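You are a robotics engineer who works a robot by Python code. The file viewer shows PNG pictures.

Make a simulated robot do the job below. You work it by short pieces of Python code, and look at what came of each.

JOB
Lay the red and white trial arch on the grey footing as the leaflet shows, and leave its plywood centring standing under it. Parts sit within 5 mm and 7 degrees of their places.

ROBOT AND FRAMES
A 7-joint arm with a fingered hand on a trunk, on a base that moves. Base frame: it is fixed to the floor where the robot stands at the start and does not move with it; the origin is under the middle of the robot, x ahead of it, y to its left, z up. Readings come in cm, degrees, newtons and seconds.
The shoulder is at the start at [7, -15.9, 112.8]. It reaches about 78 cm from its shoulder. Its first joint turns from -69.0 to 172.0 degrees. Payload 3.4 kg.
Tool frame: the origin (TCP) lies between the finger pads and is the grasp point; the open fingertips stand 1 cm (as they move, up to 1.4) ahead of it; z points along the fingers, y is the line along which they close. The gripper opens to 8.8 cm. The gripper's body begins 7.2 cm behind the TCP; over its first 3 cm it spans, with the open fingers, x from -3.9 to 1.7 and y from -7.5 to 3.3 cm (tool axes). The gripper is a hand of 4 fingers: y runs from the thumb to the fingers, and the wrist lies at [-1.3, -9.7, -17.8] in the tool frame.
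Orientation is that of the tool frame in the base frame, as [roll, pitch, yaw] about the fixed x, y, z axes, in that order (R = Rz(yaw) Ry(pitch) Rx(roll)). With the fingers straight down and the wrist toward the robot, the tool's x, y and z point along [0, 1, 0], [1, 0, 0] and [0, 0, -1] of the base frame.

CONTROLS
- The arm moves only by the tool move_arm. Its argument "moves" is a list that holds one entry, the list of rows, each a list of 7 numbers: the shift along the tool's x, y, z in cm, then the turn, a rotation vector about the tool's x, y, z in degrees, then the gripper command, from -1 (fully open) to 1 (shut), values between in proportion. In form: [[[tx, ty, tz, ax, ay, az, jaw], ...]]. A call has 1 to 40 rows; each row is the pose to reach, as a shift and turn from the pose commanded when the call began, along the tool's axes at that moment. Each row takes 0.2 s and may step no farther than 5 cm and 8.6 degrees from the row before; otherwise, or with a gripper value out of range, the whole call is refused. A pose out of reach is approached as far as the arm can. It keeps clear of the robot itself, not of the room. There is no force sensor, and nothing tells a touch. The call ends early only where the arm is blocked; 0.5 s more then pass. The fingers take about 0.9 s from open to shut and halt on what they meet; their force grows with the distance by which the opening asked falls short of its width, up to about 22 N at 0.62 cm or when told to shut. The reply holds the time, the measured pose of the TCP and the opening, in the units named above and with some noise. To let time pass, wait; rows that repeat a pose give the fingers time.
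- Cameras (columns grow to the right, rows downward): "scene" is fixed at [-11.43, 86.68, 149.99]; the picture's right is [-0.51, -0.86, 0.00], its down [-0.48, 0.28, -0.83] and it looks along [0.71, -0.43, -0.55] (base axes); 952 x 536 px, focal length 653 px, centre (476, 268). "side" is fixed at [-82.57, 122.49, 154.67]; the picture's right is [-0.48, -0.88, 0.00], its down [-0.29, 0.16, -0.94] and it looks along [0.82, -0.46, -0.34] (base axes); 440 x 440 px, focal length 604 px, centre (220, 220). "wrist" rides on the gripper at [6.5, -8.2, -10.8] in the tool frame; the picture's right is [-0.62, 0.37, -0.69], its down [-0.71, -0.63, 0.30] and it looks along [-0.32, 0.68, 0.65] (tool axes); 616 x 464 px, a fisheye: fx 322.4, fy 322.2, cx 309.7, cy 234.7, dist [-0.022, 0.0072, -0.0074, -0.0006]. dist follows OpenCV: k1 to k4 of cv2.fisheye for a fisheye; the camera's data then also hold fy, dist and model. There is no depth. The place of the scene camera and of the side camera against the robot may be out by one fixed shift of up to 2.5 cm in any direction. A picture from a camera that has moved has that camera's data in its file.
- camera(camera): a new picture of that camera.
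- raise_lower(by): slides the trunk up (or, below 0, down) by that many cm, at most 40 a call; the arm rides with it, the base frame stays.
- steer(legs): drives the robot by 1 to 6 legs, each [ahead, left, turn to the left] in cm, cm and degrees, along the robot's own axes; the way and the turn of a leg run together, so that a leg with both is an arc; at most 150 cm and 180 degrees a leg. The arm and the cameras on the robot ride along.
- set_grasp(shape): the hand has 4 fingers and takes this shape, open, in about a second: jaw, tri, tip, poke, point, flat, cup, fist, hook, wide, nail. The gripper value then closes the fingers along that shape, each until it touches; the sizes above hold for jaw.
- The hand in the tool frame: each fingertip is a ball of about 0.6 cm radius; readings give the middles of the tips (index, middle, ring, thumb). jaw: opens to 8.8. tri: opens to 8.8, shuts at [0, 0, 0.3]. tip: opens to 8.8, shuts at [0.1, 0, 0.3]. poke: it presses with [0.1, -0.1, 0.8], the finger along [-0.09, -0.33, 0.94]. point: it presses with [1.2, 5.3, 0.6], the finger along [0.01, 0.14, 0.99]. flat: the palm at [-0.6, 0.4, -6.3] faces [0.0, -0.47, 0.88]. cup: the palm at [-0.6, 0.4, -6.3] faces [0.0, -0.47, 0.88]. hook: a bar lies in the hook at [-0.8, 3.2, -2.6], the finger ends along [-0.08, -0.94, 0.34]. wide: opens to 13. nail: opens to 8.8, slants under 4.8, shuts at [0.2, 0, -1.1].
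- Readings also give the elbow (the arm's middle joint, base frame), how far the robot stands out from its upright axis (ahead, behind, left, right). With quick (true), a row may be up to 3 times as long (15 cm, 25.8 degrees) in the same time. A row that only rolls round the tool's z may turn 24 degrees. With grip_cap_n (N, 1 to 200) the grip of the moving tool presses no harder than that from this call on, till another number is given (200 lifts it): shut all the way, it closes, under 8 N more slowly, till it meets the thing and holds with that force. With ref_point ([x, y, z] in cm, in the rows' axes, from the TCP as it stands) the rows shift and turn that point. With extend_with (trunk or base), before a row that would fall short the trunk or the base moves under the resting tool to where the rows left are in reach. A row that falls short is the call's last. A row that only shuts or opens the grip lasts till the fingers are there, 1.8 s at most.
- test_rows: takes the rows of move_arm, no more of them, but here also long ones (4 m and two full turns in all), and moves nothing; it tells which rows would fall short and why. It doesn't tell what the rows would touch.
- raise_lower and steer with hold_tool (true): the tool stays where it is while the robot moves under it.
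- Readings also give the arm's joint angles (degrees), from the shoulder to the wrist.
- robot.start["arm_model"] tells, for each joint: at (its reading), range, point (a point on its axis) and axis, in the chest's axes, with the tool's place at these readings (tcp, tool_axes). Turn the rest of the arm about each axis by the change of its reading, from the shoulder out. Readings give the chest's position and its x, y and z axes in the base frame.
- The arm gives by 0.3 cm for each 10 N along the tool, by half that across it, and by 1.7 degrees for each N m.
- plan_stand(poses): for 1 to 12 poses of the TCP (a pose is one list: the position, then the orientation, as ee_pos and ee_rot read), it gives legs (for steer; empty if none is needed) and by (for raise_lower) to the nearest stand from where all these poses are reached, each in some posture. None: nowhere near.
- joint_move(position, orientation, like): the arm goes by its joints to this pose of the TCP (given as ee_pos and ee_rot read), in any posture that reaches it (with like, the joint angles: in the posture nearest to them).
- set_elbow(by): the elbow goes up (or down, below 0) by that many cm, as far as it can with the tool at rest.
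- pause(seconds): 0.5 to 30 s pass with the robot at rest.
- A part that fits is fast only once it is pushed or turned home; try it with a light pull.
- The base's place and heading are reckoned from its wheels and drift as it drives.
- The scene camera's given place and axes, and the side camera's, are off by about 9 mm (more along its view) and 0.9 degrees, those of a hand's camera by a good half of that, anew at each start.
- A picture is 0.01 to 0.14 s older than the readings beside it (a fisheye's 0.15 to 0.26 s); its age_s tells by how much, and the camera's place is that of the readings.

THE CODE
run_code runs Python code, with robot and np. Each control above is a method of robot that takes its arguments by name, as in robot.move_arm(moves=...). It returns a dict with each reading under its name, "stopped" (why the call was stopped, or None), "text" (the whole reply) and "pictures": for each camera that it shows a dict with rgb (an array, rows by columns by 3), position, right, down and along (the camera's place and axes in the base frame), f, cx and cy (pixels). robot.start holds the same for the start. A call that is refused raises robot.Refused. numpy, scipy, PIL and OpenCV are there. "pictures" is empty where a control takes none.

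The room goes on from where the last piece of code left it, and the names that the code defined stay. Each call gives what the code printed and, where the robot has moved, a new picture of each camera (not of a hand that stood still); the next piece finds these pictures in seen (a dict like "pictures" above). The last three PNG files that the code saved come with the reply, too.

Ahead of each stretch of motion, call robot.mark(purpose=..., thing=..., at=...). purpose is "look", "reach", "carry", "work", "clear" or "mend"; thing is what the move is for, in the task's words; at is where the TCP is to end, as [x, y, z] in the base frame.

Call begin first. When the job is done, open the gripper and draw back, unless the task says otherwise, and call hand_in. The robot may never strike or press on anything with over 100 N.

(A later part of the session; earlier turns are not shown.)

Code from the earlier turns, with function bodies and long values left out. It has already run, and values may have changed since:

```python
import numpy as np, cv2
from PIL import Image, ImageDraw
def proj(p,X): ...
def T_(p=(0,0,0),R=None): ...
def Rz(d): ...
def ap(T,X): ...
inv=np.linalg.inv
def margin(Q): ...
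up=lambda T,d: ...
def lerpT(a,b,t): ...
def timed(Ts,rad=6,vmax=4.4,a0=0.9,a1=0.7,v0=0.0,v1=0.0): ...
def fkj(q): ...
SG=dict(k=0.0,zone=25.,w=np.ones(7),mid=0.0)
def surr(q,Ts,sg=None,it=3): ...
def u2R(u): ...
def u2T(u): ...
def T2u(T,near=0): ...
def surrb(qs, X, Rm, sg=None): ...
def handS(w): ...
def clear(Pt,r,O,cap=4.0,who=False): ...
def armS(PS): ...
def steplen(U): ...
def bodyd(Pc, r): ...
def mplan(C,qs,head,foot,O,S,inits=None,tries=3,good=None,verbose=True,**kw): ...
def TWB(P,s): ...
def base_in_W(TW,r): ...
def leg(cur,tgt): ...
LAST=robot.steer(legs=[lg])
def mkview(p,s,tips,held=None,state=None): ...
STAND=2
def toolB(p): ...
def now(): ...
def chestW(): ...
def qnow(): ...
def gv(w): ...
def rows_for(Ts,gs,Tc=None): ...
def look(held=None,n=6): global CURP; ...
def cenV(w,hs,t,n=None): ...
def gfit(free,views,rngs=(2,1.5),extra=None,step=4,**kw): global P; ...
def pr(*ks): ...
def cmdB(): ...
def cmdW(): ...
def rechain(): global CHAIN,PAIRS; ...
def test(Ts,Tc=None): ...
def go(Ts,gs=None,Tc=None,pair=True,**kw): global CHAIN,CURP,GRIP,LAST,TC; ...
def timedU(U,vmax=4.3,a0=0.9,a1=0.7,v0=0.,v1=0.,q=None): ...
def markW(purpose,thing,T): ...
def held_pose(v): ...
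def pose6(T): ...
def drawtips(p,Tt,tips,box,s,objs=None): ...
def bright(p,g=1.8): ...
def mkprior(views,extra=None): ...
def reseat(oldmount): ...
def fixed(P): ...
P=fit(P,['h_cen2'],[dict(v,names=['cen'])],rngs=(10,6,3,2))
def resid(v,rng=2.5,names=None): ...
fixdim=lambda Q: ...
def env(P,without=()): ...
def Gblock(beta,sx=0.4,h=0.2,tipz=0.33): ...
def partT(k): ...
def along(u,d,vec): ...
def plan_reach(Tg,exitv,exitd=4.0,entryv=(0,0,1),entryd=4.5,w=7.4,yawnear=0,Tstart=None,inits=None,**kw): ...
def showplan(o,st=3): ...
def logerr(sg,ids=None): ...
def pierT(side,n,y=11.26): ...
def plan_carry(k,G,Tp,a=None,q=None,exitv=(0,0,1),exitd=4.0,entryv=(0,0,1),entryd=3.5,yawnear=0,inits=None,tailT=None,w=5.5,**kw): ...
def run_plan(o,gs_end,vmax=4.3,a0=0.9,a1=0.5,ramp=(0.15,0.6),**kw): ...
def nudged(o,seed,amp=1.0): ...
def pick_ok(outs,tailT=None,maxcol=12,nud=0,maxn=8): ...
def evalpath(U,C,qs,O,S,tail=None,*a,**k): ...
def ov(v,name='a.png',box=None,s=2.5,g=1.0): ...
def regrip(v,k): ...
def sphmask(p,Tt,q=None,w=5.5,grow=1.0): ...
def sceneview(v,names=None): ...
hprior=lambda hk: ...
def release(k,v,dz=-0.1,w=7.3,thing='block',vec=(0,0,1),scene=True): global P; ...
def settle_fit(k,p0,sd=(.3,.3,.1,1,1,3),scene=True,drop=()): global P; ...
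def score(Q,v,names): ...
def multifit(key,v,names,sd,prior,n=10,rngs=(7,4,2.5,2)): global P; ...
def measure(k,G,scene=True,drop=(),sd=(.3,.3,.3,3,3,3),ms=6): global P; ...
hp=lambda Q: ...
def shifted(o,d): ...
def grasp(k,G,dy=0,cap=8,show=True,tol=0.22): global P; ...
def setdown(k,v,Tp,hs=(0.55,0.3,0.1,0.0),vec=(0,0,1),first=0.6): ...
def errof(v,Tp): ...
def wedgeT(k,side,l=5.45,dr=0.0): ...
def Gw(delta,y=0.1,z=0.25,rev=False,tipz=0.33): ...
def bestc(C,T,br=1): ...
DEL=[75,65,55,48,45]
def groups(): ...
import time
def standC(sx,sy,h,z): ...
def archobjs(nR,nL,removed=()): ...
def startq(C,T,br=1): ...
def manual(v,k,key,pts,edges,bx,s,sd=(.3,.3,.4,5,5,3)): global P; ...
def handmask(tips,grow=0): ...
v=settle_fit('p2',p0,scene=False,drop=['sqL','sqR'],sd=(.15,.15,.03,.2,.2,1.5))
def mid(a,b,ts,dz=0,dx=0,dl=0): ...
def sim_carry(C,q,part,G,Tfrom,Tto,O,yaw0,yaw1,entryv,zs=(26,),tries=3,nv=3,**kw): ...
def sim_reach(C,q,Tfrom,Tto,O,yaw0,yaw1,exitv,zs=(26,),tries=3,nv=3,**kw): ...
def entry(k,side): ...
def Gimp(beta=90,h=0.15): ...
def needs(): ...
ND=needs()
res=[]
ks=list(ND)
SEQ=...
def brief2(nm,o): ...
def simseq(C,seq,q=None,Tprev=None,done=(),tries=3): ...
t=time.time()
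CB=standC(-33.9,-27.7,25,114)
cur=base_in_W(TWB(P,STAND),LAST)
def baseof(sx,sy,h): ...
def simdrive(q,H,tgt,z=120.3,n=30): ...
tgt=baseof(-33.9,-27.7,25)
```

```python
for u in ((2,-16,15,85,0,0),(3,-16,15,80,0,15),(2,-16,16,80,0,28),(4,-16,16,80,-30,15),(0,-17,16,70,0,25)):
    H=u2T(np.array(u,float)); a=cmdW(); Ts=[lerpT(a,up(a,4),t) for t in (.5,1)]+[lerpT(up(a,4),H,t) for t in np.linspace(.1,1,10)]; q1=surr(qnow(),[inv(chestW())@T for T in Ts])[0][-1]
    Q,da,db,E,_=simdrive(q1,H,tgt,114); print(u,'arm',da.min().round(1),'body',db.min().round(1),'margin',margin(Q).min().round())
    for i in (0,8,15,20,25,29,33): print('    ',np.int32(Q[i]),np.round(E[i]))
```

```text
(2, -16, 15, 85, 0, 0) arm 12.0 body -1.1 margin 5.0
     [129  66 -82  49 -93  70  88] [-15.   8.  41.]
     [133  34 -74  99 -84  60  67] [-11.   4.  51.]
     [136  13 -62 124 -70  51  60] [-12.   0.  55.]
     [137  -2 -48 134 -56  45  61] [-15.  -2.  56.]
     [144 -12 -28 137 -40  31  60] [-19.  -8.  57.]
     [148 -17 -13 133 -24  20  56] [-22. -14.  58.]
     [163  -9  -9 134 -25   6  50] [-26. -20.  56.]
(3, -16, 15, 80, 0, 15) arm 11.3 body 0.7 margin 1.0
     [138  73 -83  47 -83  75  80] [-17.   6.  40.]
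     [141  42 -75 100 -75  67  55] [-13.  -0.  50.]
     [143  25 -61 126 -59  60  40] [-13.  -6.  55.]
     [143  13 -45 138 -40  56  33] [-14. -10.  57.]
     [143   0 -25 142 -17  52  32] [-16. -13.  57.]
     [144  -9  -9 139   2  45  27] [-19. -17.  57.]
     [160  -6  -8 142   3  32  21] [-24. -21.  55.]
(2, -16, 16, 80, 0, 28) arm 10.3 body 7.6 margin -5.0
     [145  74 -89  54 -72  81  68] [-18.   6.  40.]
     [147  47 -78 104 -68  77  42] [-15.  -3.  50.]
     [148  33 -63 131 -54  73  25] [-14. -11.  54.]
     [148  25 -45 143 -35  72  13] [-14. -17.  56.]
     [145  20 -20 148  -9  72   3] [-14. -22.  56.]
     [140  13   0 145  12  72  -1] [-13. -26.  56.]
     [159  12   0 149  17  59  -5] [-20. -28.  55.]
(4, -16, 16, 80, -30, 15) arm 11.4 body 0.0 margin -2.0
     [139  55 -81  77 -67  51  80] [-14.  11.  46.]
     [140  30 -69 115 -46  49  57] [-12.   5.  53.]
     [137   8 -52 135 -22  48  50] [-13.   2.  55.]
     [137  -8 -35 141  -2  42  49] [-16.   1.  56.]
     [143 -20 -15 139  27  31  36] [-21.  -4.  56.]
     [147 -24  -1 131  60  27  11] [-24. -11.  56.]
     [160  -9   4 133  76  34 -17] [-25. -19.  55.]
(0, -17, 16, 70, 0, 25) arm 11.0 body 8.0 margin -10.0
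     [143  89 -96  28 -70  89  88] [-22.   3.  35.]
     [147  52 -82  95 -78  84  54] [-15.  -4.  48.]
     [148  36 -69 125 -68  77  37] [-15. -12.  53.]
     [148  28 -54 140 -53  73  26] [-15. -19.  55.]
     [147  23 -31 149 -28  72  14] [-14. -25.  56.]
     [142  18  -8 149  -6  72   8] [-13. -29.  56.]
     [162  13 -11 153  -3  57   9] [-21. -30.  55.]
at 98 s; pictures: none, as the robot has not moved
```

```python
G90=Gblock(90,.4,.0)
for dy in (-90,90,0):
    for b in (80,90,100):
        Tg=partT('p1')@T_(R=Rz(dy))@Gblock(b,.4,0); S=handS(7.6); d,w=clear(ap(Tg,S[:,:3]),S[:,3],env(P,['p1','table']),who=True); print(dy,b,d.min().round(1),env(P,['p1','table'])[w[d.argmin()]][0],d.argmin(),round(bestc(CB,Tg)))
Tg1=partT('p1')@T_(R=Rz(-90))@G90
for hz,ex in ((14,(0,0,0,0,0,0)),(14,(0,0,0,0,15,0)),(14,(-2,0,0,10,0,0)),(14,(0,0,0,0,30,12))):
    uH=T2u(up(Tg1,hz))+ex; H=u2T(uH); a=T2u(cmdW())
    o=mplan(chestW(),qnow(),[a,along(a,1.6,(0,-.1,1)),along(a,3.5,(0,-.15,1))],[uH],env(P),handS(7.5),tries=2,gens=20,want=2.5,skip=(2,0))
    Q,da,db,E,_=simdrive(o['qend'],H,tgt,114); print(uH,'arm',da.min().round(1),'body',db.min().round(1),'margin',margin(Q).min().round())
    for i in (0,8,15,20,25,29,33): print('    ',np.int32(Q[i]),np.round(E[i]))
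```

```text
-90 80 1.6 cen 19 34
-90 90 3.1 foot 9 29
-90 100 1.0 leaf 20 14
90 80 3.6 leaf 8 34
90 90 3.7 leaf 8 45
90 100 3.5 foot 1 48
0 80 -0.6 cen 20 46
0 90 -0.7 cen 20 49
0 100 -2.1 cen 19 52
cost 75 L 60 {'col': 0.0, 'arm': 0.0, 'body': 0.0, 'err': 0.0, 'lim': 0.4, 'end': 1.3, 'jv': 6.7, 'bend': 5.1, 'lean': 0.0} margin 36 arm 6.0 body 22.3 qend [126  53 -37  50 -34 -43  78]
[ 12.72 -11.28  13.83  90.   -88.76   0.  ] arm 10.8 body 12.9 margin 13.0
     [126  53 -37  50 -34 -43  78] [-10.  14.  43.]
     [128  26 -38  80 -33 -38  99] [-9. 10. 50.]
     [127   9 -29  88 -28 -43 110] [-10.   4.  51.]
     [125   0 -21  85 -23 -51 117] [-11.  -1.  50.]
     [121  -6 -13  75 -22 -63 123] [-12.  -7.  49.]
     [115  -9  -5  60 -24 -75 128] [-12. -13.  46.]
     [123  -6   0  61 -28 -82 127] [-13. -15.  43.]
cost 68 L 54 {'col': 0.0, 'arm': 0.0, 'body': 0.0, 'err': 0.0, 'lim': 0.5, 'end': 1.0, 'jv': 6.7, 'bend': 4.4, 'lean': 0.0} margin 30 arm 6.0 body 22.2 qend [139  56 -39  58 -48 -34  71]
[ 12.72 -11.28  13.83  90.   -73.76   0.  ] arm 11.3 body 11.7 margin 14.0
     [139  56 -39  58 -48 -34  71] [-12.  12.  45.]
     [134  28 -38  87 -47 -27  96] [-10.   8.  51.]
     [132  10 -28  95 -42 -33 109] [-11.   3.  53.]
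     [130   1 -19  93 -36 -41 114] [-12.  -2.  52.]
     [126  -5  -9  84 -33 -52 119] [-13.  -8.  51.]
     [121  -8  -1  71 -33 -64 123] [-13. -14.  48.]
     [128  -5   3  72 -37 -71 121] [-13. -16.  45.]
cost 79 L 62 {'col': 0.1, 'arm': 0.0, 'body': 0.0, 'err': 0.0, 'lim': 0.5, 'end': 2.7, 'jv': 8.0, 'bend': 4.2, 'lean': 0.0} margin 37 arm 6.0 body 20.8 qend [121  54 -34  44 -35 -54  71]
[ 10.72 -11.28  13.83 100.   -88.76   0.  ] arm 10.4 body 13.6 margin 15.0
     [121  54 -34  44 -35 -54  71] [-10.  15.  42.]
     [128  28 -36  77 -34 -48  92] [-9.  9. 49.]
     [127  12 -26  84 -29 -54 104] [-9.  3. 51.]
     [124   3 -18  81 -24 -61 110] [-10.  -2.  50.]
     [120  -4 -11  71 -20 -72 116] [-11.  -8.  48.]
     [113  -8  -4  55 -20 -84 121] [-11. -13.  45.]
     [120  -6   0  56 -24 -90 120] [-12. -15.  42.]
cost 49 L 41 {'col': 0.0, 'arm': 0.0, 'body': 0.0, 'err': 0.0, 'lim': 0.2, 'end': 0.3, 'jv': 4.2, 'bend': 2.7, 'lean': 0.0} margin 35 arm 6.0 body 22.1 qend [112  35 -62  75 -85  11 136]
[ 12.72 -11.28  13.83  90.   -58.76  12.  ] arm 9.5 body 11.3 margin 14.0
     [112  35 -62  75 -85  11 136] [-7. 22. 43.]
     [113   6 -56  99 -63   5 127] [-8. 20. 46.]
     [124  -5 -37 106 -60 -14 129] [-12.  11.  50.]
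     [128  -8 -21 102 -57 -31 129] [-14.   3.  52.]
     [127  -8  -5  92 -56 -49 131] [-14.  -7.  51.]
     [122  -9   5  79 -56 -63 130] [-13. -13.  49.]
     [130  -4  10  81 -59 -70 126] [-14. -16.  46.]
at 98 s; pictures: none, as the robot has not moved
```

```python
t=time.time(); cands=[]
for uH in ((12,-12,15,105,0,15),(10,-13,15,105,-20,28),(11,-12,14,90,-45,25),(10,-10,16,75,-70,22)):
    uH=np.array(uH,float); H=u2T(uH); a=T2u(cmdW())
    o=mplan(chestW(),qnow(),[a,along(a,1.6,(0,-.1,1)),along(a,3.5,(0,-.15,1))],[uH],env(P),handS(7.5),tries=2,gens=20,want=2.5,skip=(2,0))
    Q,da,db,E,_=simdrive(o['qend'],H,tgt,114); print(uH,'wrist',np.round(ap(H,np.array([-1.26,-9.7,-17.8]))),'arm',da.min().round(1),'body',db.min().round(1),'margin',margin(Q).min().round())
    for i in (0,15,29,33): print('    ',np.int32(Q[i]),np.round(E[i]))
    for dy in (-90,90):
        Tg=partT('p1')@T_(R=Rz(dy))@G90; b=T2u(Tg)
        o2=mplan(CB,Q[-1],[uH],[along(b,5.5,(0,0,1)),along(b,2.7,(0,0,1)),b],env(P),handS(7.5),tries=2,gens=20,want=2.2,skip=(0,4.5),verbose=False); brief2('  p1 %d'%dy,o2)
        o3=sim_carry(CB,o2['qend'],'p1',T_(R=Rz(dy))@G90,partT('p1'),pierT('L',2)@T_(R=Rz(-dy)),env(P,['p1']),dy,0,(0,.4,1),zs=(22,),tries=2,verbose=False); brief2('  L2',o3); cands.append((uH,dy,o,o2,o3))
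print(time.time()-t)
```

```text
cost 25 L 21 {'col': 0.0, 'arm': 0.0, 'body': 0.0, 'err': 0.0, 'lim': 0.4, 'end': 0.2, 'jv': 1.9, 'bend': 1.1, 'lean': 0.0} margin 38 arm 6.0 body 24.0 qend [131  51 -66  72 -68  44  51]
[ 12. -12.  15. 105.   0.  15.] wrist [-2. -9. 29.] arm 9.7 body 3.8 margin -20.0
     [131  51 -66  72 -68  44  51] [-11.  14.  46.]
     [130   3 -43 120 -18  38  25] [-12.   6.  53.]
     [129 -40 -23 109  48   6   0] [-24.  -4.  48.]
     [139 -42 -24 110  52  -2  -7] [-27.  -5.  45.]
  p1 -90  cost-L  504 L 119 col 3.2 arm -0.1 body 3.8 margin -19 maxdq 23 [104  -8  -4  54 -26 -71 133] yaw -88
  L2      cost-L  257 L  99 col 0.0 arm -0.1 body 4.8 margin 13 maxdq 6 [120  -5  43  87 -90 -58 113] yaw 0
  p1 90   cost-L  200 L  61 col 0.0 arm 6.0 body 3.8 margin -19 maxdq 15 [106  42  35  74 -13 -38 -84] yaw 91
  L2      cost-L   23 L  87 col 0.0 arm 5.5 body 13.9 margin 24 maxdq 8 [111   2  55  87  77  69 -67] yaw 0
cost 34 L 28 {'col': 0.0, 'arm': 0.0, 'body': 0.0, 'err': 0.0, 'lim': 0.4, 'end': 0.1, 'jv': 3.8, 'bend': 1.6, 'lean': 0.0} margin 34 arm 6.0 body 23.1 qend [129  46 -63  88 -26  44  29]
[ 10. -13.  15. 105. -20.  28.] wrist [-5. -4. 26.] arm 7.2 body 9.1 margin 10.0
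     [129  46 -63  88 -26  44  29] [-10.  16.  46.]
     [126  -2 -35 126  23  46  12] [-12.   9.  51.]
     [129  -7  12 106  80  65 -40] [-14. -14.  52.]
     [138  -1  16 109  82  68 -48] [-16. -18.  49.]
  p1 -90  cost-L  158 L  71 col 0.0 arm 0.6 body 9.1 margin 21 maxdq 5 [101   7  26  54 119  82 -35] yaw -88
  L2      cost-L  175 L 101 col 0.0 arm 0.6 body 9.0 margin 16 maxdq 6 [121  -5  42  87  90  57 -65] yaw 0
  p1 90   cost-L   13 L  72 col 0.0 arm 6.0 body 9.1 margin 21 maxdq 4 [ 112   31   15   74   17  -38 -103] yaw 91
  L2      cost-L   20 L  79 col 0.1 arm 5.5 body 14.1 margin 24 maxdq 7 [111   2  55  87  77  69 -67] yaw 0
cost 43 L 36 {'col': 0.0, 'arm': 0.0, 'body': 0.0, 'err': 0.0, 'lim': 0.3, 'end': 0.0, 'jv': 4.4, 'bend': 2.4, 'lean': 0.0} margin 37 arm 6.0 body 22.3 qend [115  37 -61  87 -17  32  57]
[ 11. -12.  14.  90. -45.  25.] wrist [-1. -1. 26.] arm 3.9 body 2.8 margin -40.0
     [115  37 -61  87 -17  32  57] [-7. 21. 44.]
     [111 -20 -47 119  26  19  49] [-14.  18.  44.]
     [ 87 -62 -74  94  26 -35  80] [-29.  -0.  35.]
     [104 -62 -64  97  24 -37  74] [-30.  -0.  33.]
  p1 -90  cost-L  945 L 122 col 0.0 arm -0.2 body 2.9 margin -39 maxdq 25 [104 -10  -7  54 -23 -71 131] yaw -88
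  L2      cost-L  273 L  97 col 0.0 arm -0.1 body 4.9 margin 13 maxdq 7 [120  -5  43  87 -90 -58 114] yaw 0
  p1 90   cost-L  418 L 136 col 0.0 arm 4.0 body 2.9 margin -39 maxdq 11 [110  36  23  74   4 -37 -95] yaw 91
  L2      cost-L   22 L  82 col 0.1 arm 5.4 body 14.5 margin 25 maxdq 6 [110   3  56  87  76  70 -67] yaw 0
cost 57 L 49 {'col': 0.0, 'arm': 0.0, 'body': 0.0, 'err': 0.0, 'lim': 0.3, 'end': 0.0, 'jv': 5.2, 'bend': 2.9, 'lean': 0.0} margin 37 arm 6.0 body 20.7 qend [111  26 -64  95 -14  23  86]
[ 10. -10.  16.  75. -70.  22.] wrist [-1.  2. 28.] arm 8.1 body 6.2 margin -27.0
     [111  26 -64  95 -14  23  86] [-6. 27. 44.]
     [107 -32 -54 119  13   0  91] [-17.  22.  42.]
     [123 -40 -17  86 -28 -54 138] [-23.  -4.  46.]
     [135 -23   2  88 -50 -66 144] [-20.  -9.  46.]
  p1 -90  cost-L  206 L  51 col 0.0 arm 0.3 body 8.3 margin 2 maxdq 6 [103   0  12  54 -45 -76 140] yaw -88
  L2      cost-L  207 L  97 col 0.0 arm 0.3 body 5.3 margin 15 maxdq 6 [120  -4  43  87 -91 -58 113] yaw 0
  p1 90   cost-L   24 L 101 col 0.0 arm 6.0 body 8.3 margin 2 maxdq 7 [ 92  50  61  74 -42 -44 -68] yaw 91
  L2      cost-L   24 L  75 col 0.0 arm 5.9 body 13.6 margin 21 maxdq 10 [115   0  50  87 -97 -64 113] yaw 0
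114.98152804374695
at 98 s; pictures: none, as the robot has not moved
```

```python
t=time.time(); rs=np.random.RandomState(1); N=1500
a=T2u(cmdW()); a1=along(a,3.8,(0,-.15,1)); C0=chestW(); rel=inv(T_((cur[0],cur[1],0),Rz(cur[2])))@C0
UH=np.c_[rs.uniform(2,16,N),rs.uniform(-20,-11,N),rs.uniform(11,18,N),rs.uniform(75,120,N),rs.uniform(-35,30,N),rs.uniform(0,45,N)]
U1=np.concatenate([np.broadcast_to(np.array([a+(a1-a)*s for s in (.5,1)]),(N,2,6)),a1+(UH[:,None]-a1)*np.linspace(.1,1,10)[None,:,None]],1)
S=handS(7.5); R1=u2R(U1); dcl=clear(U1[:,1:,None,:3]+np.einsum('nmij,sj->nmsi',R1[:,1:],S[:,:3]),S[:,3],env(P)); dmin=dcl[:,2:].min((1,2)); dend=dcl[:,-1].min(1)
out={}
for hh in (10,25,35):
    tg=baseof(-33.9,-27.7,hh); Cs=[C0]*12+[T_((*(cur[:2]+(tg[:2]-cur[:2])*s),0),Rz(cur[2]+(tg[2]-cur[2])*s))@rel for s in np.linspace(0,1,25)[1:]]; Cs+=[T_((0,0,d))@Cs[-1] for d in (-3,-6.3)]
    UU=np.concatenate([U1,np.repeat(UH[:,None],26,1)],1); RR=u2R(UU); Ci=np.array([inv(c) for c in Cs]); X=np.einsum('mij,nmj->nmi',Ci[:,:3,:3],UU[...,:3])+Ci[:,:3,3]; Rm=Ci[:,:3,:3]@RR
    ms=[];fam=[]
    for sg in (SG,dict(SG,k=.3,zone=20.),dict(SG,k=.5,zone=27.),dict(SG,k=.15,zone=15.)):
        Q,ER,PS=surrb(qnow(),X,Rm,sg); Ac,ar=armS(PS); db=bodyd(Ac[...,1:,:],ar[1:]).min((1,2)); m=np.minimum(margin(Q.reshape(-1,7)).reshape(N,-1).min(1),db*2); m=np.minimum(m,Q[...,3].min(1)-20)
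        ms.append(m); fam.append(Q[:,-1])
    m=np.min(ms,0); ok=(dmin>1.8)&(dend>3); sc=np.where(ok,m,-99); print('heading',hh)
    for i in np.argsort(-sc)[:7]: print(np.round(UH[i]),np.round([x[i] for x in ms]),np.int32(fam[0][i]),np.int32(fam[3][i]))
print(time.time()-t)
```

```text
heading 10
[ 14. -19.  17.  80. -19.  40.] [19. 19. 19. 19.] [137  16  20 124  29  74 -23] [137  17  21 124  29  75 -24]
[ 11. -20.  17. 117.  19.  34.] [11. 11. 11. 11.] [144  14  16 132  23  68 -48] [144  14  16 132  23  69 -49]
[ 10. -13.  17.  97.  26.  30.] [10.  9. 10.  9.] [152   0   6 130  -3  45  -8] [152  -1   6 130  -3  45  -7]
[  9. -18.  16.  86.  -7.  29.] [9. 8. 9. 8.] [151  -1  12 133  32  52 -11] [152  -3  11 133  32  51  -9]
[ 10. -17.  18.  78. -11.  37.] [8. 8. 8. 8.] [146  12  16 135  23  68 -14] [145  16  18 135  23  69 -17]
[ 15. -15.  18.  92.   1.  32.] [10.  9. 11.  8.] [148  -5  10 120  31  43 -18] [149 -13   6 120  29  39  -8]
[ 11. -14.  16.  99.  20.  27.] [ 9.  8. 10.  8.] [151  -3   7 127   8  40 -13] [151  -7   5 127   7  40  -8]
heading 25
[ 14. -19.  17.  80. -19.  40.] [19. 19. 19. 19.] [142  22   6 124  30  72 -20] [142  24   7 124  30  73 -22]
[ 13. -12.  15.  86.   5.  23.] [12. 12. 12. 12.] [146  -6  -7 119  12  31   8] [146  -9  -9 119   9  30  14]
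[ 11. -14.  16.  99.  20.  27.] [11. 11. 11. 11.] [150  -1  -8 127   5  40  -5] [150  -1  -8 127   5  40  -5]
[ 12. -13.  14.  94. -34.   3.] [15. 12. 15. 11.] [140  -3   2  95 -57 -43 104] [140  -8  -1  95 -49 -40 100]
[ 15. -15.  18.  92.   1.  32.] [12. 11. 12. 11.] [147  -5  -6 120  29  40  -8] [147  -8  -8 120  27  38  -4]
[ 10. -13.  17.  97.  26.  30.] [11. 11. 11. 11.] [153   3  -7 131  -4  45  -4] [153   3  -7 131  -4  45  -4]
[ 11. -20.  17. 117.  19.  34.] [11. 11. 11. 11.] [148  18   1 133  23  67 -44] [148  20   2 133  23  68 -46]
heading 35
[ 14. -19.  17.  80. -19.  40.] [19. 19. 19. 19.] [146  25  -4 124  31  71 -18] [146  28  -2 124  30  72 -20]
[ 12. -13.  14.  94. -34.   3.] [19. 19. 19. 18.] [140   0  -8  95 -51 -41 101] [139  -1  -9  95 -49 -40 100]
[ 16. -11.  15.  84. -12.   3.] [15. 15. 15. 15.] [143   2 -13  99 -55 -14  88] [144   3 -13  99 -57 -14  89]
[ 14. -12.  17. 105.  -2.   2.] [15. 15. 16. 15.] [144   0  -8  95 -55 -32  71] [143   0  -8  95 -55 -32  70]
[ 13. -12.  15.  86.   5.  23.] [14. 14. 14. 14.] [145  -4 -17 119   8  30  14] [145  -4 -17 119   8  30  16]
[ 15. -15.  18.  92.   1.  32.] [14. 13. 13. 13.] [146  -3 -16 120  27  38  -3] [146  -3 -17 120  27  38  -3]
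[ 10. -15.  16.  99. -28.   3.] [14. 13. 14. 13.] [146  -1  -8 102 -52 -41  95] [146  -4 -10 102 -48 -39  92]
8.747005701065063
at 98 s; pictures: none, as the robot has not moved
```

```python
t=time.time(); rs=np.random.RandomState(2); N=2500
o3=cands[3][4]; U3=o3['U'][::2]; b=T2u(partT('p1')@T_(R=Rz(90))@G90); print(cands[3][1],b); showplan(o3,4)
UH=np.c_[rs.uniform(8,18,N),rs.uniform(-21,-11,N),rs.uniform(11,20,N),rs.uniform(70,115,N),rs.uniform(-20,35,N),rs.uniform(15,42,N)]
U1=np.concatenate([np.broadcast_to(np.array([a+(a1-a)*s for s in (.5,1)]),(N,2,6)),a1+(UH[:,None]-a1)*np.linspace(.1,1,10)[None,:,None]],1)
b1=along(b,5.5,(0,0,1)); U2=np.concatenate([UH[:,None]+(b1-UH[:,None])*np.linspace(1/14,1,14)[None,:,None],np.broadcast_to(np.array([along(b,2.7,(0,0,1)),b]),(N,2,6))],1)
Ua=np.concatenate([U1[:,2:],U2[:,:-2]],1); dcl=clear(Ua[:,:,None,:3]+np.einsum('nmij,sj->nmsi',u2R(Ua),S[:,:3]),S[:,3],env(P)); dmin=dcl.min((1,2)); dend=dcl[:,9].min(1)
sl=lambda U:np.hypot(*[x*w for x,w in zip(steplen(U),(1,.56))]).sum(1); Ltot=sl(U1)+sl(np.concatenate([UH[:,None],U2],1))
hh=25; tg=baseof(-33.9,-27.7,hh); Cs=[C0]*12+[T_((*(cur[:2]+(tg[:2]-cur[:2])*s),0),Rz(cur[2]+(tg[2]-cur[2])*s))@rel for s in np.linspace(0,1,25)[1:]]; Cs+=[T_((0,0,d))@Cs[-1] for d in (-3,-6.3)]; Cs+=[Cs[-1]]*(16+len(U3))
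UU=np.concatenate([U1,np.repeat(UH[:,None],26,1),U2,np.broadcast_to(U3,(N,)+U3.shape)],1); RR=u2R(UU); Ca=np.array(Cs); Ci=np.array([inv(c) for c in Cs]); X=np.einsum('mij,nmj->nmi',Ci[:,:3,:3],UU[...,:3])+Ci[:,:3,3]; Rm=Ci[:,:3,:3]@RR
ms=[];fam=[];das=[]
for sg in (SG,dict(SG,k=.3,zone=20.),dict(SG,k=.5,zone=27.),dict(SG,k=.15,zone=15.)):
    Q,ER,PS=surrb(qnow(),X,Rm,sg); Ac,ar=armS(PS); db=bodyd(Ac[...,1:,:],ar[1:]).min((1,2)); m=np.minimum(margin(Q.reshape(-1,7)).reshape(N,-1).min(1),db*2); m=np.minimum(m,Q[...,3].min(1)-20)
    m=np.where((Q[:,-1,4]>0)&(Q[:,-1,5]>0),m,-50); ms.append(m); fam.append(Q[:,[37,53,-1]])
    if sg is SG: das=clear(np.einsum('mij,nmsj->nmsi',Ca[:,:3,:3],Ac)+Ca[None,:,None,:3,3],ar,env(P),cap=8)[:,:54].min((1,2))
m=np.min(ms,0); ok=(dmin>1.8)&(dend>3)&(das>3.5); sc=np.where(ok,np.minimum(m,18)-0.1*Ltot,-99)
for i in np.argsort(-sc)[:10]: print(np.round(UH[i]),int(Ltot[i]),das[i].round(1),np.round([x[i] for x in ms]),*np.int32(fam[0][i]))
print(time.time()-t)
```

```text
90 [ 11.92 -11.3   -0.17  90.    91.24  -0.  ]
[ 11.9 -11.3  -0.2  90.   91.2   0. ] 0.0 [ 112   31   15   74   17  -38 -103]
[12.4 -8.3  7.2 89.7 83.7  5.5] 4.0 [123  31  14  80  21 -35 -96]
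[13.  -3.7 12.  89.1 71.8 13.7] 4.0 [128  32  19  87  28 -23 -91]
[13.   1.  15.3 88.2 57.7 20.5] 3.0 [128  35  30  95  34  -1 -90]
[12.   5.8 17.1 87.7 42.  24.5] 2.6 [122  33  45 100  35  27 -83]
[ 9.1 10.6 17.5 88.8 26.5 22. ] 2.2 [121  18  50  97  48  49 -76]
[ 5.1 13.6 16.2 90.  12.5 14.2] 2.1 [119   5  55  87  67  64 -76]
[ 0.8 13.3 12.4 90.   2.   2.4] 1.6 [115   1  58  83  79  71 -73]
[ 0.  11.9  8.4 90.   0.   0. ] 0.3 [111   2  56  86  77  70 -68]
[ 11. -14.  15.  83.  30.  16.] 65 7.0 [-50. -50. -50. -50.] [153  19 -11 118 -50  22  27] [ 114   17   -3   74 -130   46   59] [140 -50   0  86   6 -25  61]
[ 11. -15.  15.  86.  33.  17.] 65 7.6 [-50. -50. -50. -50.] [154  18 -12 119 -51  23  24] [ 114   17   -3   74 -131   46   59] [140 -49   0  86   5 -25  62]
[  8. -12.  15.  95.  21.  17.] 66 8.0 [-50. -50. -50. -50.] [153  -7  -6 127  -1  28   7] [ 95  49  56  74 -38 -43 -70] [140 -54  -4  86  20 -26  52]
[  9. -13.  17.  80.  25.  16.] 66 8.0 [-50. -50. -50. -50.] [157   5 -14 124 -50  28  43] [ 113   12   -9   74 -122   50   55] [140 -50   0  86   8 -25  60]
[ 10. -13.  14.  98.  24.  19.] 67 8.0 [-50. -50. -50. -50.] [149  -4  -8 125  -3  31   1] [ 94  50  57  74 -38 -43 -70] [140 -54  -4  86  18 -26  52]
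[ 12. -16.  14.  94.  32.  20.] 67 6.5 [-50. -50. -50. -50.] [150  13 -12 122 -28  30   4] [ 93  50  59  74 -40 -43 -69] [140 -53  -3  86  16 -26  54]
[  8. -17.  16. 101.  33.  18.] 67 8.0 [-50. -50. -50. -50.] [154  -4 -17 130 -29  35  14] [ 113   11  -10   74 -120   50   54] [140 -50   0  86   7 -25  61]
[ 10. -13.  17.  90.  22.  18.] 67 8.0 [-50. -50. -50. -50.] [154  -3 -12 124 -24  26  25] [ 114   15   -5   74 -128   47   58] [140 -50   0  86   8 -25  60]
[ 12. -12.  15.  75.  29.  16.] 68 6.8 [-50. -50. -50. -50.] [149  32  -2 111 -55  14  27] [ 92  50  61  74 -42 -44 -68] [140 -52  -2  86  14 -25  55]
[ 10. -16.  16. 100.  26.  17.] 68 8.0 [-50. -50. -50. -50.] [153  -2 -14 125 -17  27   9] [ 95  49  57  74 -38 -43 -70] [140 -54  -4  86  19 -26  52]
11.092499017715454
at 98 s; pictures: none, as the robot has not moved
```

```python
t=time.time(); ms=[];fam=[]
for sg in (SG,dict(SG,k=.3,zone=20.),dict(SG,k=.5,zone=27.),dict(SG,k=.15,zone=15.)):
    Q,ER,PS=surrb(qnow(),X[:,:54],Rm[:,:54],sg); Ac,ar=armS(PS); db=bodyd(Ac[...,1:,:],ar[1:]).min((1,2)); m=np.minimum(margin(Q.reshape(-1,7)).reshape(N,-1).min(1),db*2); m=np.minimum(m,Q[...,3].min(1)-20)
    ms.append(m); fam.append(Q[:,[11,37,53]])
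m=np.min(ms,0); sc=np.where(ok,np.minimum(m,20)-0.15*Ltot,-99); top=np.argsort(-sc)[:10]
for i in top: print(np.round(UH[i]),int(Ltot[i]),das[i].round(1),np.round([x[i] for x in ms]),*np.int32(fam[0][i]),np.int32(fam[3][i][2]))
for i in top[:4]:
    o3=sim_carry(CB,fam[0][i][2],'p1',T_(R=Rz(90))@G90,partT('p1'),pierT('L',2)@T_(R=Rz(-90)),env(P,['p1']),90,0,(0,.4,1),zs=(20,),tries=3,verbose=False)
    for o in mplan.all: brief2('  L2',o)
print(time.time()-t)
```

```text
[ 16. -13.  20.  72.  -9.  40.] 100 8.0 [20. 18. 17. 18.] [141  75 -59  42 -77  62  74] [146  11   1 121  19  57  -4] [ 91  51  62  74 -43 -44 -68] [ 93  50  60  74 -41 -43 -69]
[ 15. -17.  17.  90.  -4.  35.] 91 8.0 [17. 17. 15. 17.] [135  75 -56  40 -77  52  65] [146   4  -2 121  31  51 -15] [ 95  49  55  74 -36 -42 -71] [ 96  49  55  74 -36 -42 -71]
[ 12. -14.  16.  88.   4.  32.] 82 8.0 [15. 15. 14. 15.] [137  74 -63  43 -80  63  67] [148   4  -2 126  18  47  -7] [ 94  50  58  74 -39 -43 -70] [ 94  50  57  74 -39 -43 -70]
[ 11. -15.  17.  97.  16.  32.] 78 8.0 [13. 13. 13. 13.] [137  81 -61  32 -86  68  64] [151   5  -6 130   8  49 -11] [ 94  50  58  74 -39 -43 -70] [ 94  50  58  74 -39 -43 -70]
[ 13. -17.  17. 114.  24.  28.] 80 8.0 [13. 13. 13. 13.] [134  77 -61  37 -82  62  47] [149   1  -6 127  18  46 -28] [ 97  48  52  74 -34 -41 -73] [ 97  48  52  74 -33 -41 -73]
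[ 15. -14.  18.  98.  12.  33.] 82 8.0 [14. 14. 13. 14.] [135  74 -59  40 -81  62  61] [148   0  -5 122  17  44 -12] [ 94  50  57  74 -39 -43 -70] [ 94  50  57  74 -39 -43 -70]
[  9. -15.  14.  91.  10.  23.] 72 8.0 [11. 12. 12. 12.] [134  77 -66  40 -87  67  68] [150  -1  -7 132  10  40   0] [ 94  50  57  74 -39 -43 -70] [ 94  50  57  74 -38 -43 -70]
[ 10. -13.  14.  98.  24.  19.] 67 8.0 [11. 11. 11. 11.] [128  75 -59  37 -94  69  62] [149  -4  -8 125  -3  31   1] [ 94  50  57  74 -38 -43 -70] [ 94  50  58  74 -40 -43 -69]
[ 11. -17.  13. 106.  18.  20.] 73 8.0 [12. 11. 12. 11.] [127  77 -56  36 -90  58  58] [147  -5  -9 126  15  34 -13] [ 97  48  52  74 -34 -41 -73] [ 96  49  54  74 -35 -42 -72]
[ 14. -20.  20. 109.   5.  40.] 95 8.0 [17. 17. 14. 17.] [140  75 -64  41 -66  52  47] [149   8  -1 126  34  61 -32] [ 97  48  52  74 -34 -41 -73] [ 98  48  50  74 -32 -41 -74]
  L2      cost-L   24 L  73 col 0.0 arm 6.0 body 13.1 margin 20 maxdq 10 [117  -2  47  87 -95 -62 113] yaw 0
  L2      cost-L   25 L  77 col 0.1 arm 6.0 body 12.6 margin 20 maxdq 10 [117  -2  47  87 -95 -62 113] yaw 0
  L2      cost-L   23 L  81 col 0.0 arm 6.0 body 11.8 margin 20 maxdq 10 [117  -1  48  87 -95 -62 113] yaw 0
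  L2      cost-L   30 L  83 col 0.0 arm 6.0 body 12.6 margin 19 maxdq 11 [117  -2  47  87 -94 -62 113] yaw 0
  L2      cost-L   31 L  85 col 0.1 arm 6.0 body 11.0 margin 19 maxdq 10 [118  -3  46  87 -93 -60 113] yaw 0
  L2      cost-L   32 L  84 col 0.1 arm 6.0 body 10.8 margin 18 maxdq 11 [119  -3  45  87 -92 -60 113] yaw 0
  L2      cost-L   26 L  82 col 0.0 arm 6.0 body 12.1 margin 20 maxdq 10 [117  -2  47  87 -94 -62 113] yaw 0
  L2      cost-L   27 L  83 col 0.0 arm 6.0 body 11.7 margin 19 maxdq 10 [118  -2  46  87 -94 -61 113] yaw 0
  L2      cost-L   33 L  80 col 0.0 arm 6.0 body 12.1 margin 17 maxdq 10 [120  -4  44  87 -91 -59 113] yaw 0
  L2      cost-L   25 L  79 col 0.0 arm 6.0 body 13.1 margin 21 maxdq 10 [116  -1  49  87 -96 -63 113] yaw 0
  L2      cost-L   26 L  82 col 0.0 arm 6.0 body 11.4 margin 19 maxdq 10 [118  -2  46  87 -94 -61 113] yaw 0
  L2      cost-L   28 L  81 col 0.1 arm 6.0 body 11.8 margin 18 maxdq 10 [119  -3  45  87 -93 -60 113] yaw 0
50.372596740722656
at 98 s; pictures: none, as the robot has not moved
```

```python
dend8=clear(UH[:,None,:3]+np.einsum('nij,sj->nsi',u2R(UH),S[:,:3]),S[:,3],env(P),cap=8).min(1)
sc=np.where(ok&(dend8>4.8),np.minimum(m,20)-0.15*Ltot,-99); top=np.argsort(-sc)[:6]
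for i in top: print(np.round(UH[i]),int(Ltot[i]),dend8[i].round(1),das[i].round(1),np.round([x[i] for x in ms]),*np.int32(fam[0][i]))
uH=UH[top[0]]; H=u2T(uH); a=T2u(cmdW())
oH=mplan(chestW(),qnow(),[a,along(a,1.6,(0,-.1,1)),along(a,3.5,(0,-.15,1))],[uH],env(P),handS(7.5),tries=3,gens=20,want=2.6,skip=(2,0)); showplan(oH,2)
Q,da,db,E,Tch=simdrive(oH['qend'],H,tgt,114); print('arm',da.min().round(1),'body',db.min().round(1),'margin',margin(Q).min().round(),np.int32(Q[-1]))
Ts=timedU(oH['curve'],q=qnow()); print(len(Ts), test(Ts+[chestW()@T for T in Tch[2::2]]+[chestW()@Tch[-1]]))
L1=leg(cur,tgt); print(L1)
```

```text
[ 12. -14.  17.  87.   9.  28.] 77 4.9 8.0 [11. 11. 11. 11.] [134  78 -60  33 -89  68  75] [151   0  -8 127   4  41   6] [ 92  50  60  74 -41 -44 -69]
[ 13. -11.  20. 101.  31.  33.] 78 5.0 8.0 [11. 11. 11. 11.] [133  78 -56  30 -91  76  61] [152   1  -7 123  -6  42  -4] [ 114   15   -5   74 -128   47   58]
[ 13. -20.  19. 113.  17.  34.] 87 5.2 8.0 [12. 12. 12. 12.] [137  80 -62  32 -78  58  51] [152   4  -6 129  22  53 -29] [ 96  49  53  74 -35 -42 -72]
[ 14. -14.  17.  89.   9.  30.] 80 4.8 8.0 [10. 10. 10. 10.] [130  79 -52  30 -91  64  75] [149  -1  -8 123   7  39   2] [ 93  50  60  74 -41 -43 -69]
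[ 12. -21.  19. 108.   7.  36.] 91 5.2 8.0 [13. 13. 11. 13.] [141  76 -69  39 -69  56  51] [152   4  -5 130  30  57 -28] [ 96  49  53  74 -35 -42 -72]
[ 13. -16.  17. 106.  22.  24.] 75 4.8 8.0 [9. 9. 9. 9.] [126  78 -52  28 -92  62  62] [150  -5 -11 123   7  33  -8] [ 96  49  55  74 -36 -42 -71]
cost 48 L 24 {'col': 0.0, 'arm': 0.0, 'body': 0.0, 'err': 0.0, 'lim': 2.3, 'end': 11.8, 'jv': 2.8, 'bend': 0.9, 'lean': 0.0} margin 31 arm 6.0 body 25.1 qend [133  78 -60  33 -89  68  75]
[  0.2 -10.8   8.6  88.2   2.5   0.1] 0.7 [129  59 -73  73 -88  60  66]
[  0.2 -11.2  11.3  88.2   2.5   0.1] 1.5 [131  57 -77  73 -88  64  68]
[  1.3 -11.6  12.9  88.3   3.    2.9] 2.4 [132  57 -79  72 -87  65  68]
[  2.7 -12.   13.8  88.4   3.7   6.5] 3.0 [134  58 -79  69 -85  66  68]
[  4.2 -12.2  14.5  88.4   4.4  10.2] 3.5 [135  59 -79  66 -84  67  68]
[  5.7 -12.3  15.1  88.3   5.   13.9] 3.8 [136  61 -78  64 -83  67  67]
[  7.2 -12.4  15.7  88.2   5.8  17.7] 4.0 [137  63 -76  61 -82  68  67]
[  8.7 -12.6  16.2  87.9   6.7  21.4] 4.0 [137  65 -74  56 -81  68  67]
[ 10.2 -13.1  16.5  87.3   7.9  25. ] 4.0 [137  70 -71  48 -82  69  69]
[ 11.6 -13.9  16.8  86.6   9.4  28.4] 4.0 [133  78 -60  33 -89  68  75]
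[ 11.6 -13.9  16.8  86.6   9.4  28.4] 4.0 [133  78 -60  33 -89  68  75]
arm 9.2 body 5.6 margin 16.0 [151   0  -8 127   4  41   6]
11 every row is in reach
[-24.84522635153889, -50.447943720795756, -2.933095314121722]
at 98 s; pictures: scene, wrist, side
```

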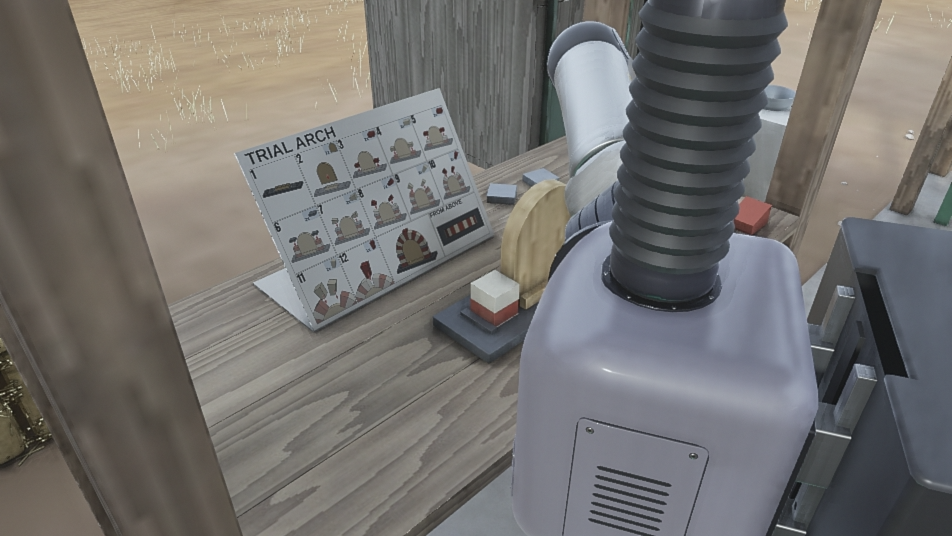

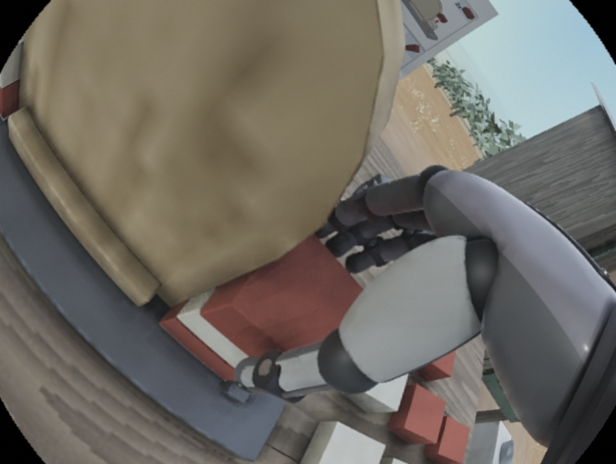

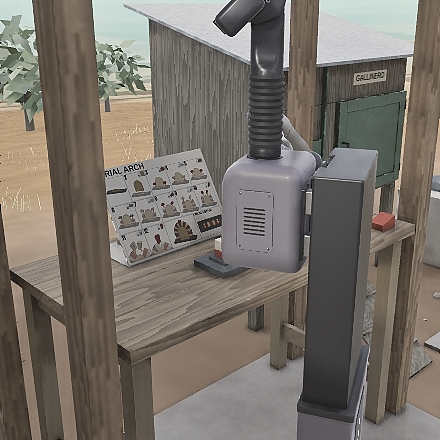

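```python
markW('reach','red pier block',Tg1)
run_plan(oH,gv(7.6),a1=0.7)
rr=[robot.camera(camera='wrist') for i in range(10)]
cur=np.mean([base_in_W(TWB(P,STAND),r) for r in rr],0); print(cur, np.std([base_in_W(TWB(P,STAND),r) for r in rr],0))
v=look(); ov(v,'a.png',s=2,g=1.2); L1=leg(cur,tgt); print(L1)
Q,da,db,E,Tch=simdrive(qnow(),now(),tgt,114); print('arm',da.min().round(1),'body',db.min().round(1),'margin',margin(Q).min().round(),np.int32(Q[-1]))
```

```text
t 101.1 rows 11 W [ 11.54 -13.93  16.78  86.67   9.19  28.51] w 7.52 q [132.1, 78.4, -60.4, 34.0, -87.7, 69.2, 74.7] dq [-1  0  0  0  2  0  0] err [-0.   -0.04 -0.04] [-0.16 -0.2   0.15] stopped None
Traceback (most recent call last):
  File "code99", line 4, in <module>
    cur=np.mean([base_in_W(TWB(P,STAND),r) for r in rr],0); print(cur, np.std([base_in_W(TWB(P,STAND),r) for r in rr],0))
                 ~~~~~~~~~^^^^^^^^^^^^^^^^
  File "code24", line 3, in base_in_W
    x,y,h=r['robot x, y, heading']; T=TW@T_((x,y,0),Rz(h)); return np.array([T[0,3],T[1,3],np.degrees(np.arctan2(T[1,0],T[0,0]))])
          ~^^^^^^^^^^^^^^^^^^^^^^^
KeyError: 'robot x, y, heading'
at 101 s; pictures: scene, wrist, side
```

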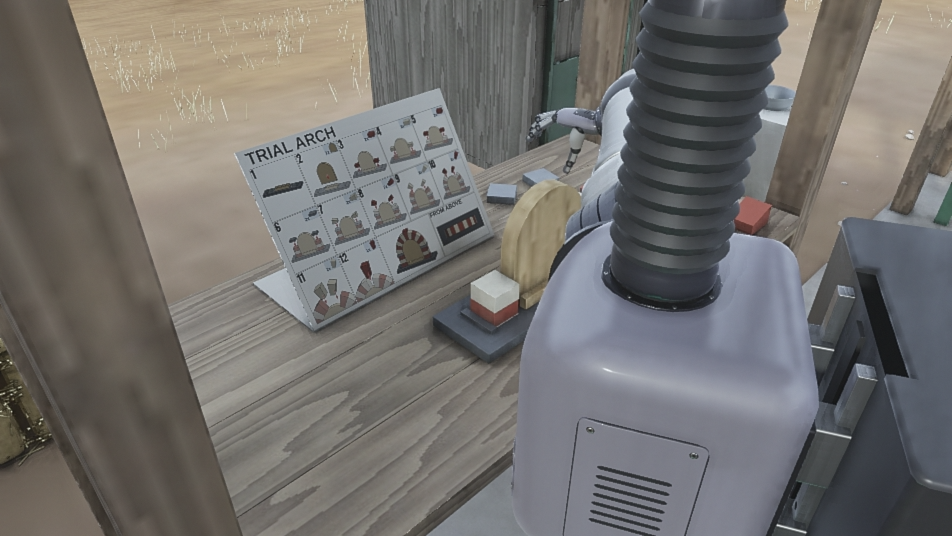

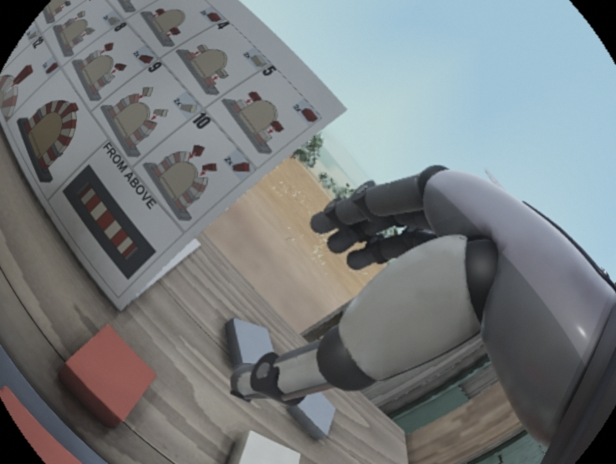

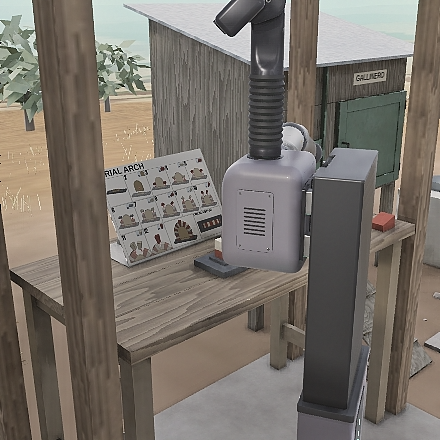

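```python
vH=look(n=12); ov(vH,'a.png',s=2,g=1.2)
print(base_in_W(TWB(P,STAND),LAST), np.degrees(np.arctan2(chestW()[1,0],chestW()[0,0])), LAST['robot x, y, heading'])
p=vH['cam'](P)
# rectify the leaflet plane
A0=np.array([18.5,33.8,-2.]); Bv=np.array([33.7,33.8,25.])-A0; Bv/=np.linalg.norm(Bv); ss=np.arange(8,43,0.03); tt=np.arange(31,-0.5,-0.03)
Xl=A0+ss[None,:,None]*np.array([0,-1,0])+tt[:,None,None]*Bv; uv=proj(p,Xl).astype(np.float32)-0.5
Image.fromarray(np.clip(cv2.remap(p['rgbf'],uv[...,0],uv[...,1],cv2.INTER_CUBIC)*1.4,0,255).astype(np.uint8)).save('b.png')
```

```text
[-47.12  39.92  27.93] 27.70674272443206 [8.03, 56.52, 42.3]
at 101 s; pictures: a.png, b.png
```

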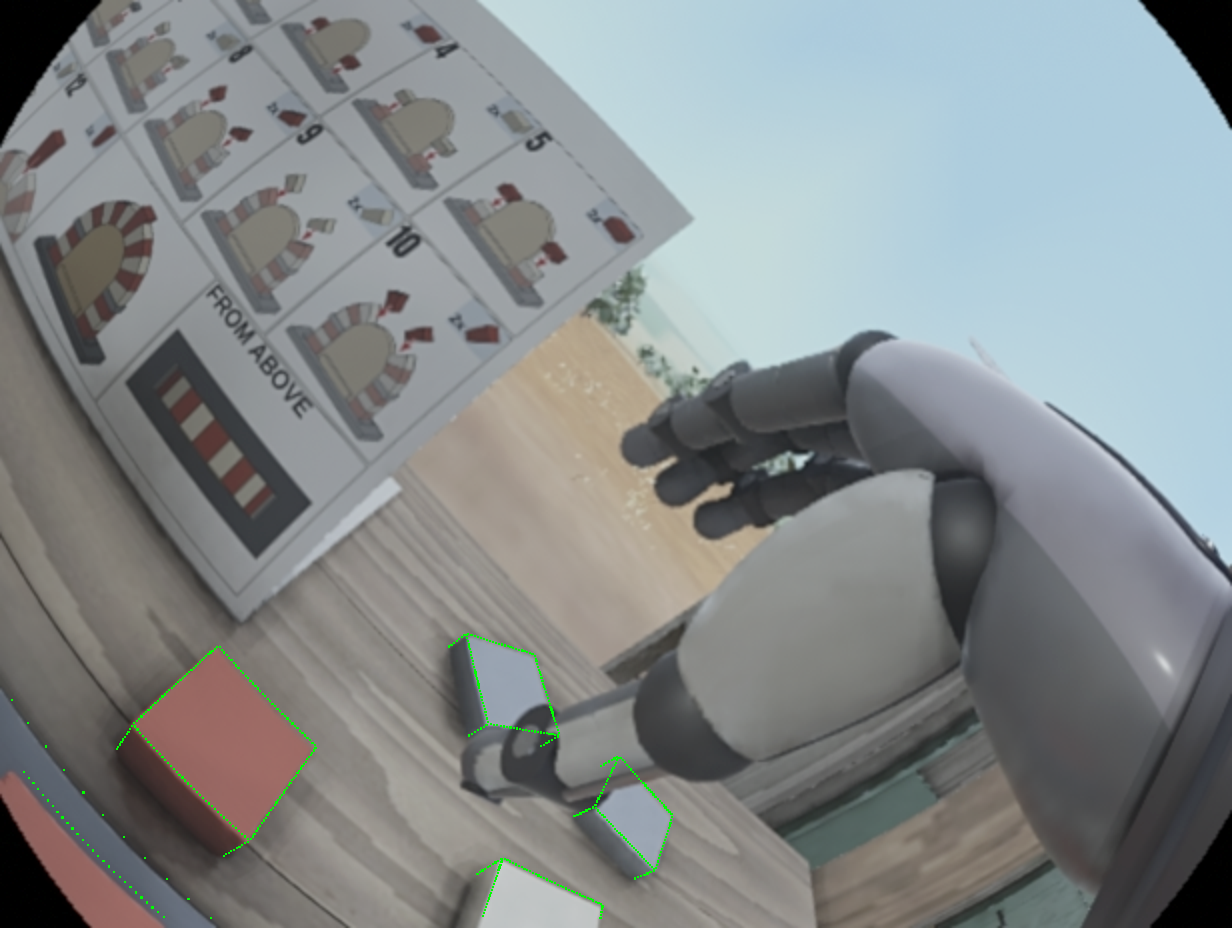

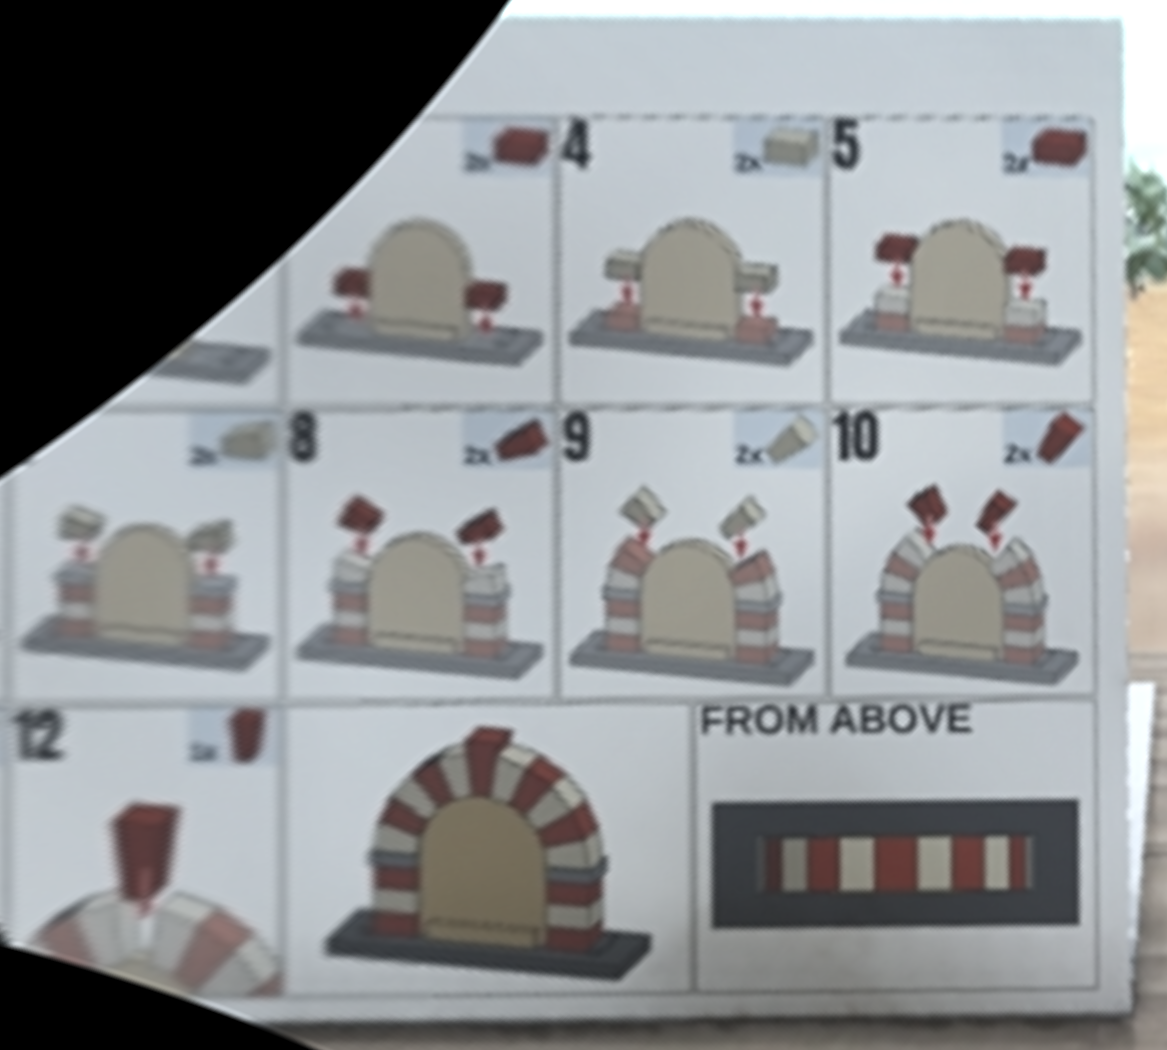

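```python
cur=np.array([-47.0,39.85,27.75]); L1=leg(cur,tgt); print(L1)
Q,da,db,E,Tch=simdrive(qnow(),now(),tgt,114); print('arm',da.min().round(1),'body',db.min().round(1),'margin',margin(Q).min().round(),np.int32(Q[-1]),np.int32(Q[29]))
print(test([chestW()@T for T in Tch[1:]]))
markW('reach','red pier block',Tg1)
r=robot.steer(legs=[L1],hold_tool=True); LAST=r; print(r['text'])
```

```text
[-24.84334559742615, -50.37064451646329, -2.75]
arm 9.3 body 5.5 margin 16.0 [151  -1  -9 127   3  41   8] [138   0  -8 125   4  51   8]
every row is in reach
clock: 112.9
ee_pos: [78.16, 19.04, 100.74]
ee_rot: [151.7, -3.0, 115.3]
gripper_width: 7.52
shape: jaw
fingertips: [[0.5, 4.33, 0.26], [-0.97, 4.31, 0.3], [-2.34, 4.3, 0.08], [-0.01, -4.43, 0.31]]
joint angles: [138.9, 2.1, -7.5, 125.1, 4.6, 51.3, 5.7]
elbow: [54.5, 6.31, 139.48]
trunk travel left (down, up): [-82.4, 1.6]
robot x, y, heading: [22.36, 1.91, 39.2]
stands out: [58.9, 24.7, 25.7, 26.7]
chest position: [22.18, 2.3, 120.17]
chest axes: [[0.7744, 0.6327, -0.0008], [-0.6327, 0.7744, 0.0007], [0.001, 0.0, 1.0]]
at 113 s; pictures: scene, wrist, side
```

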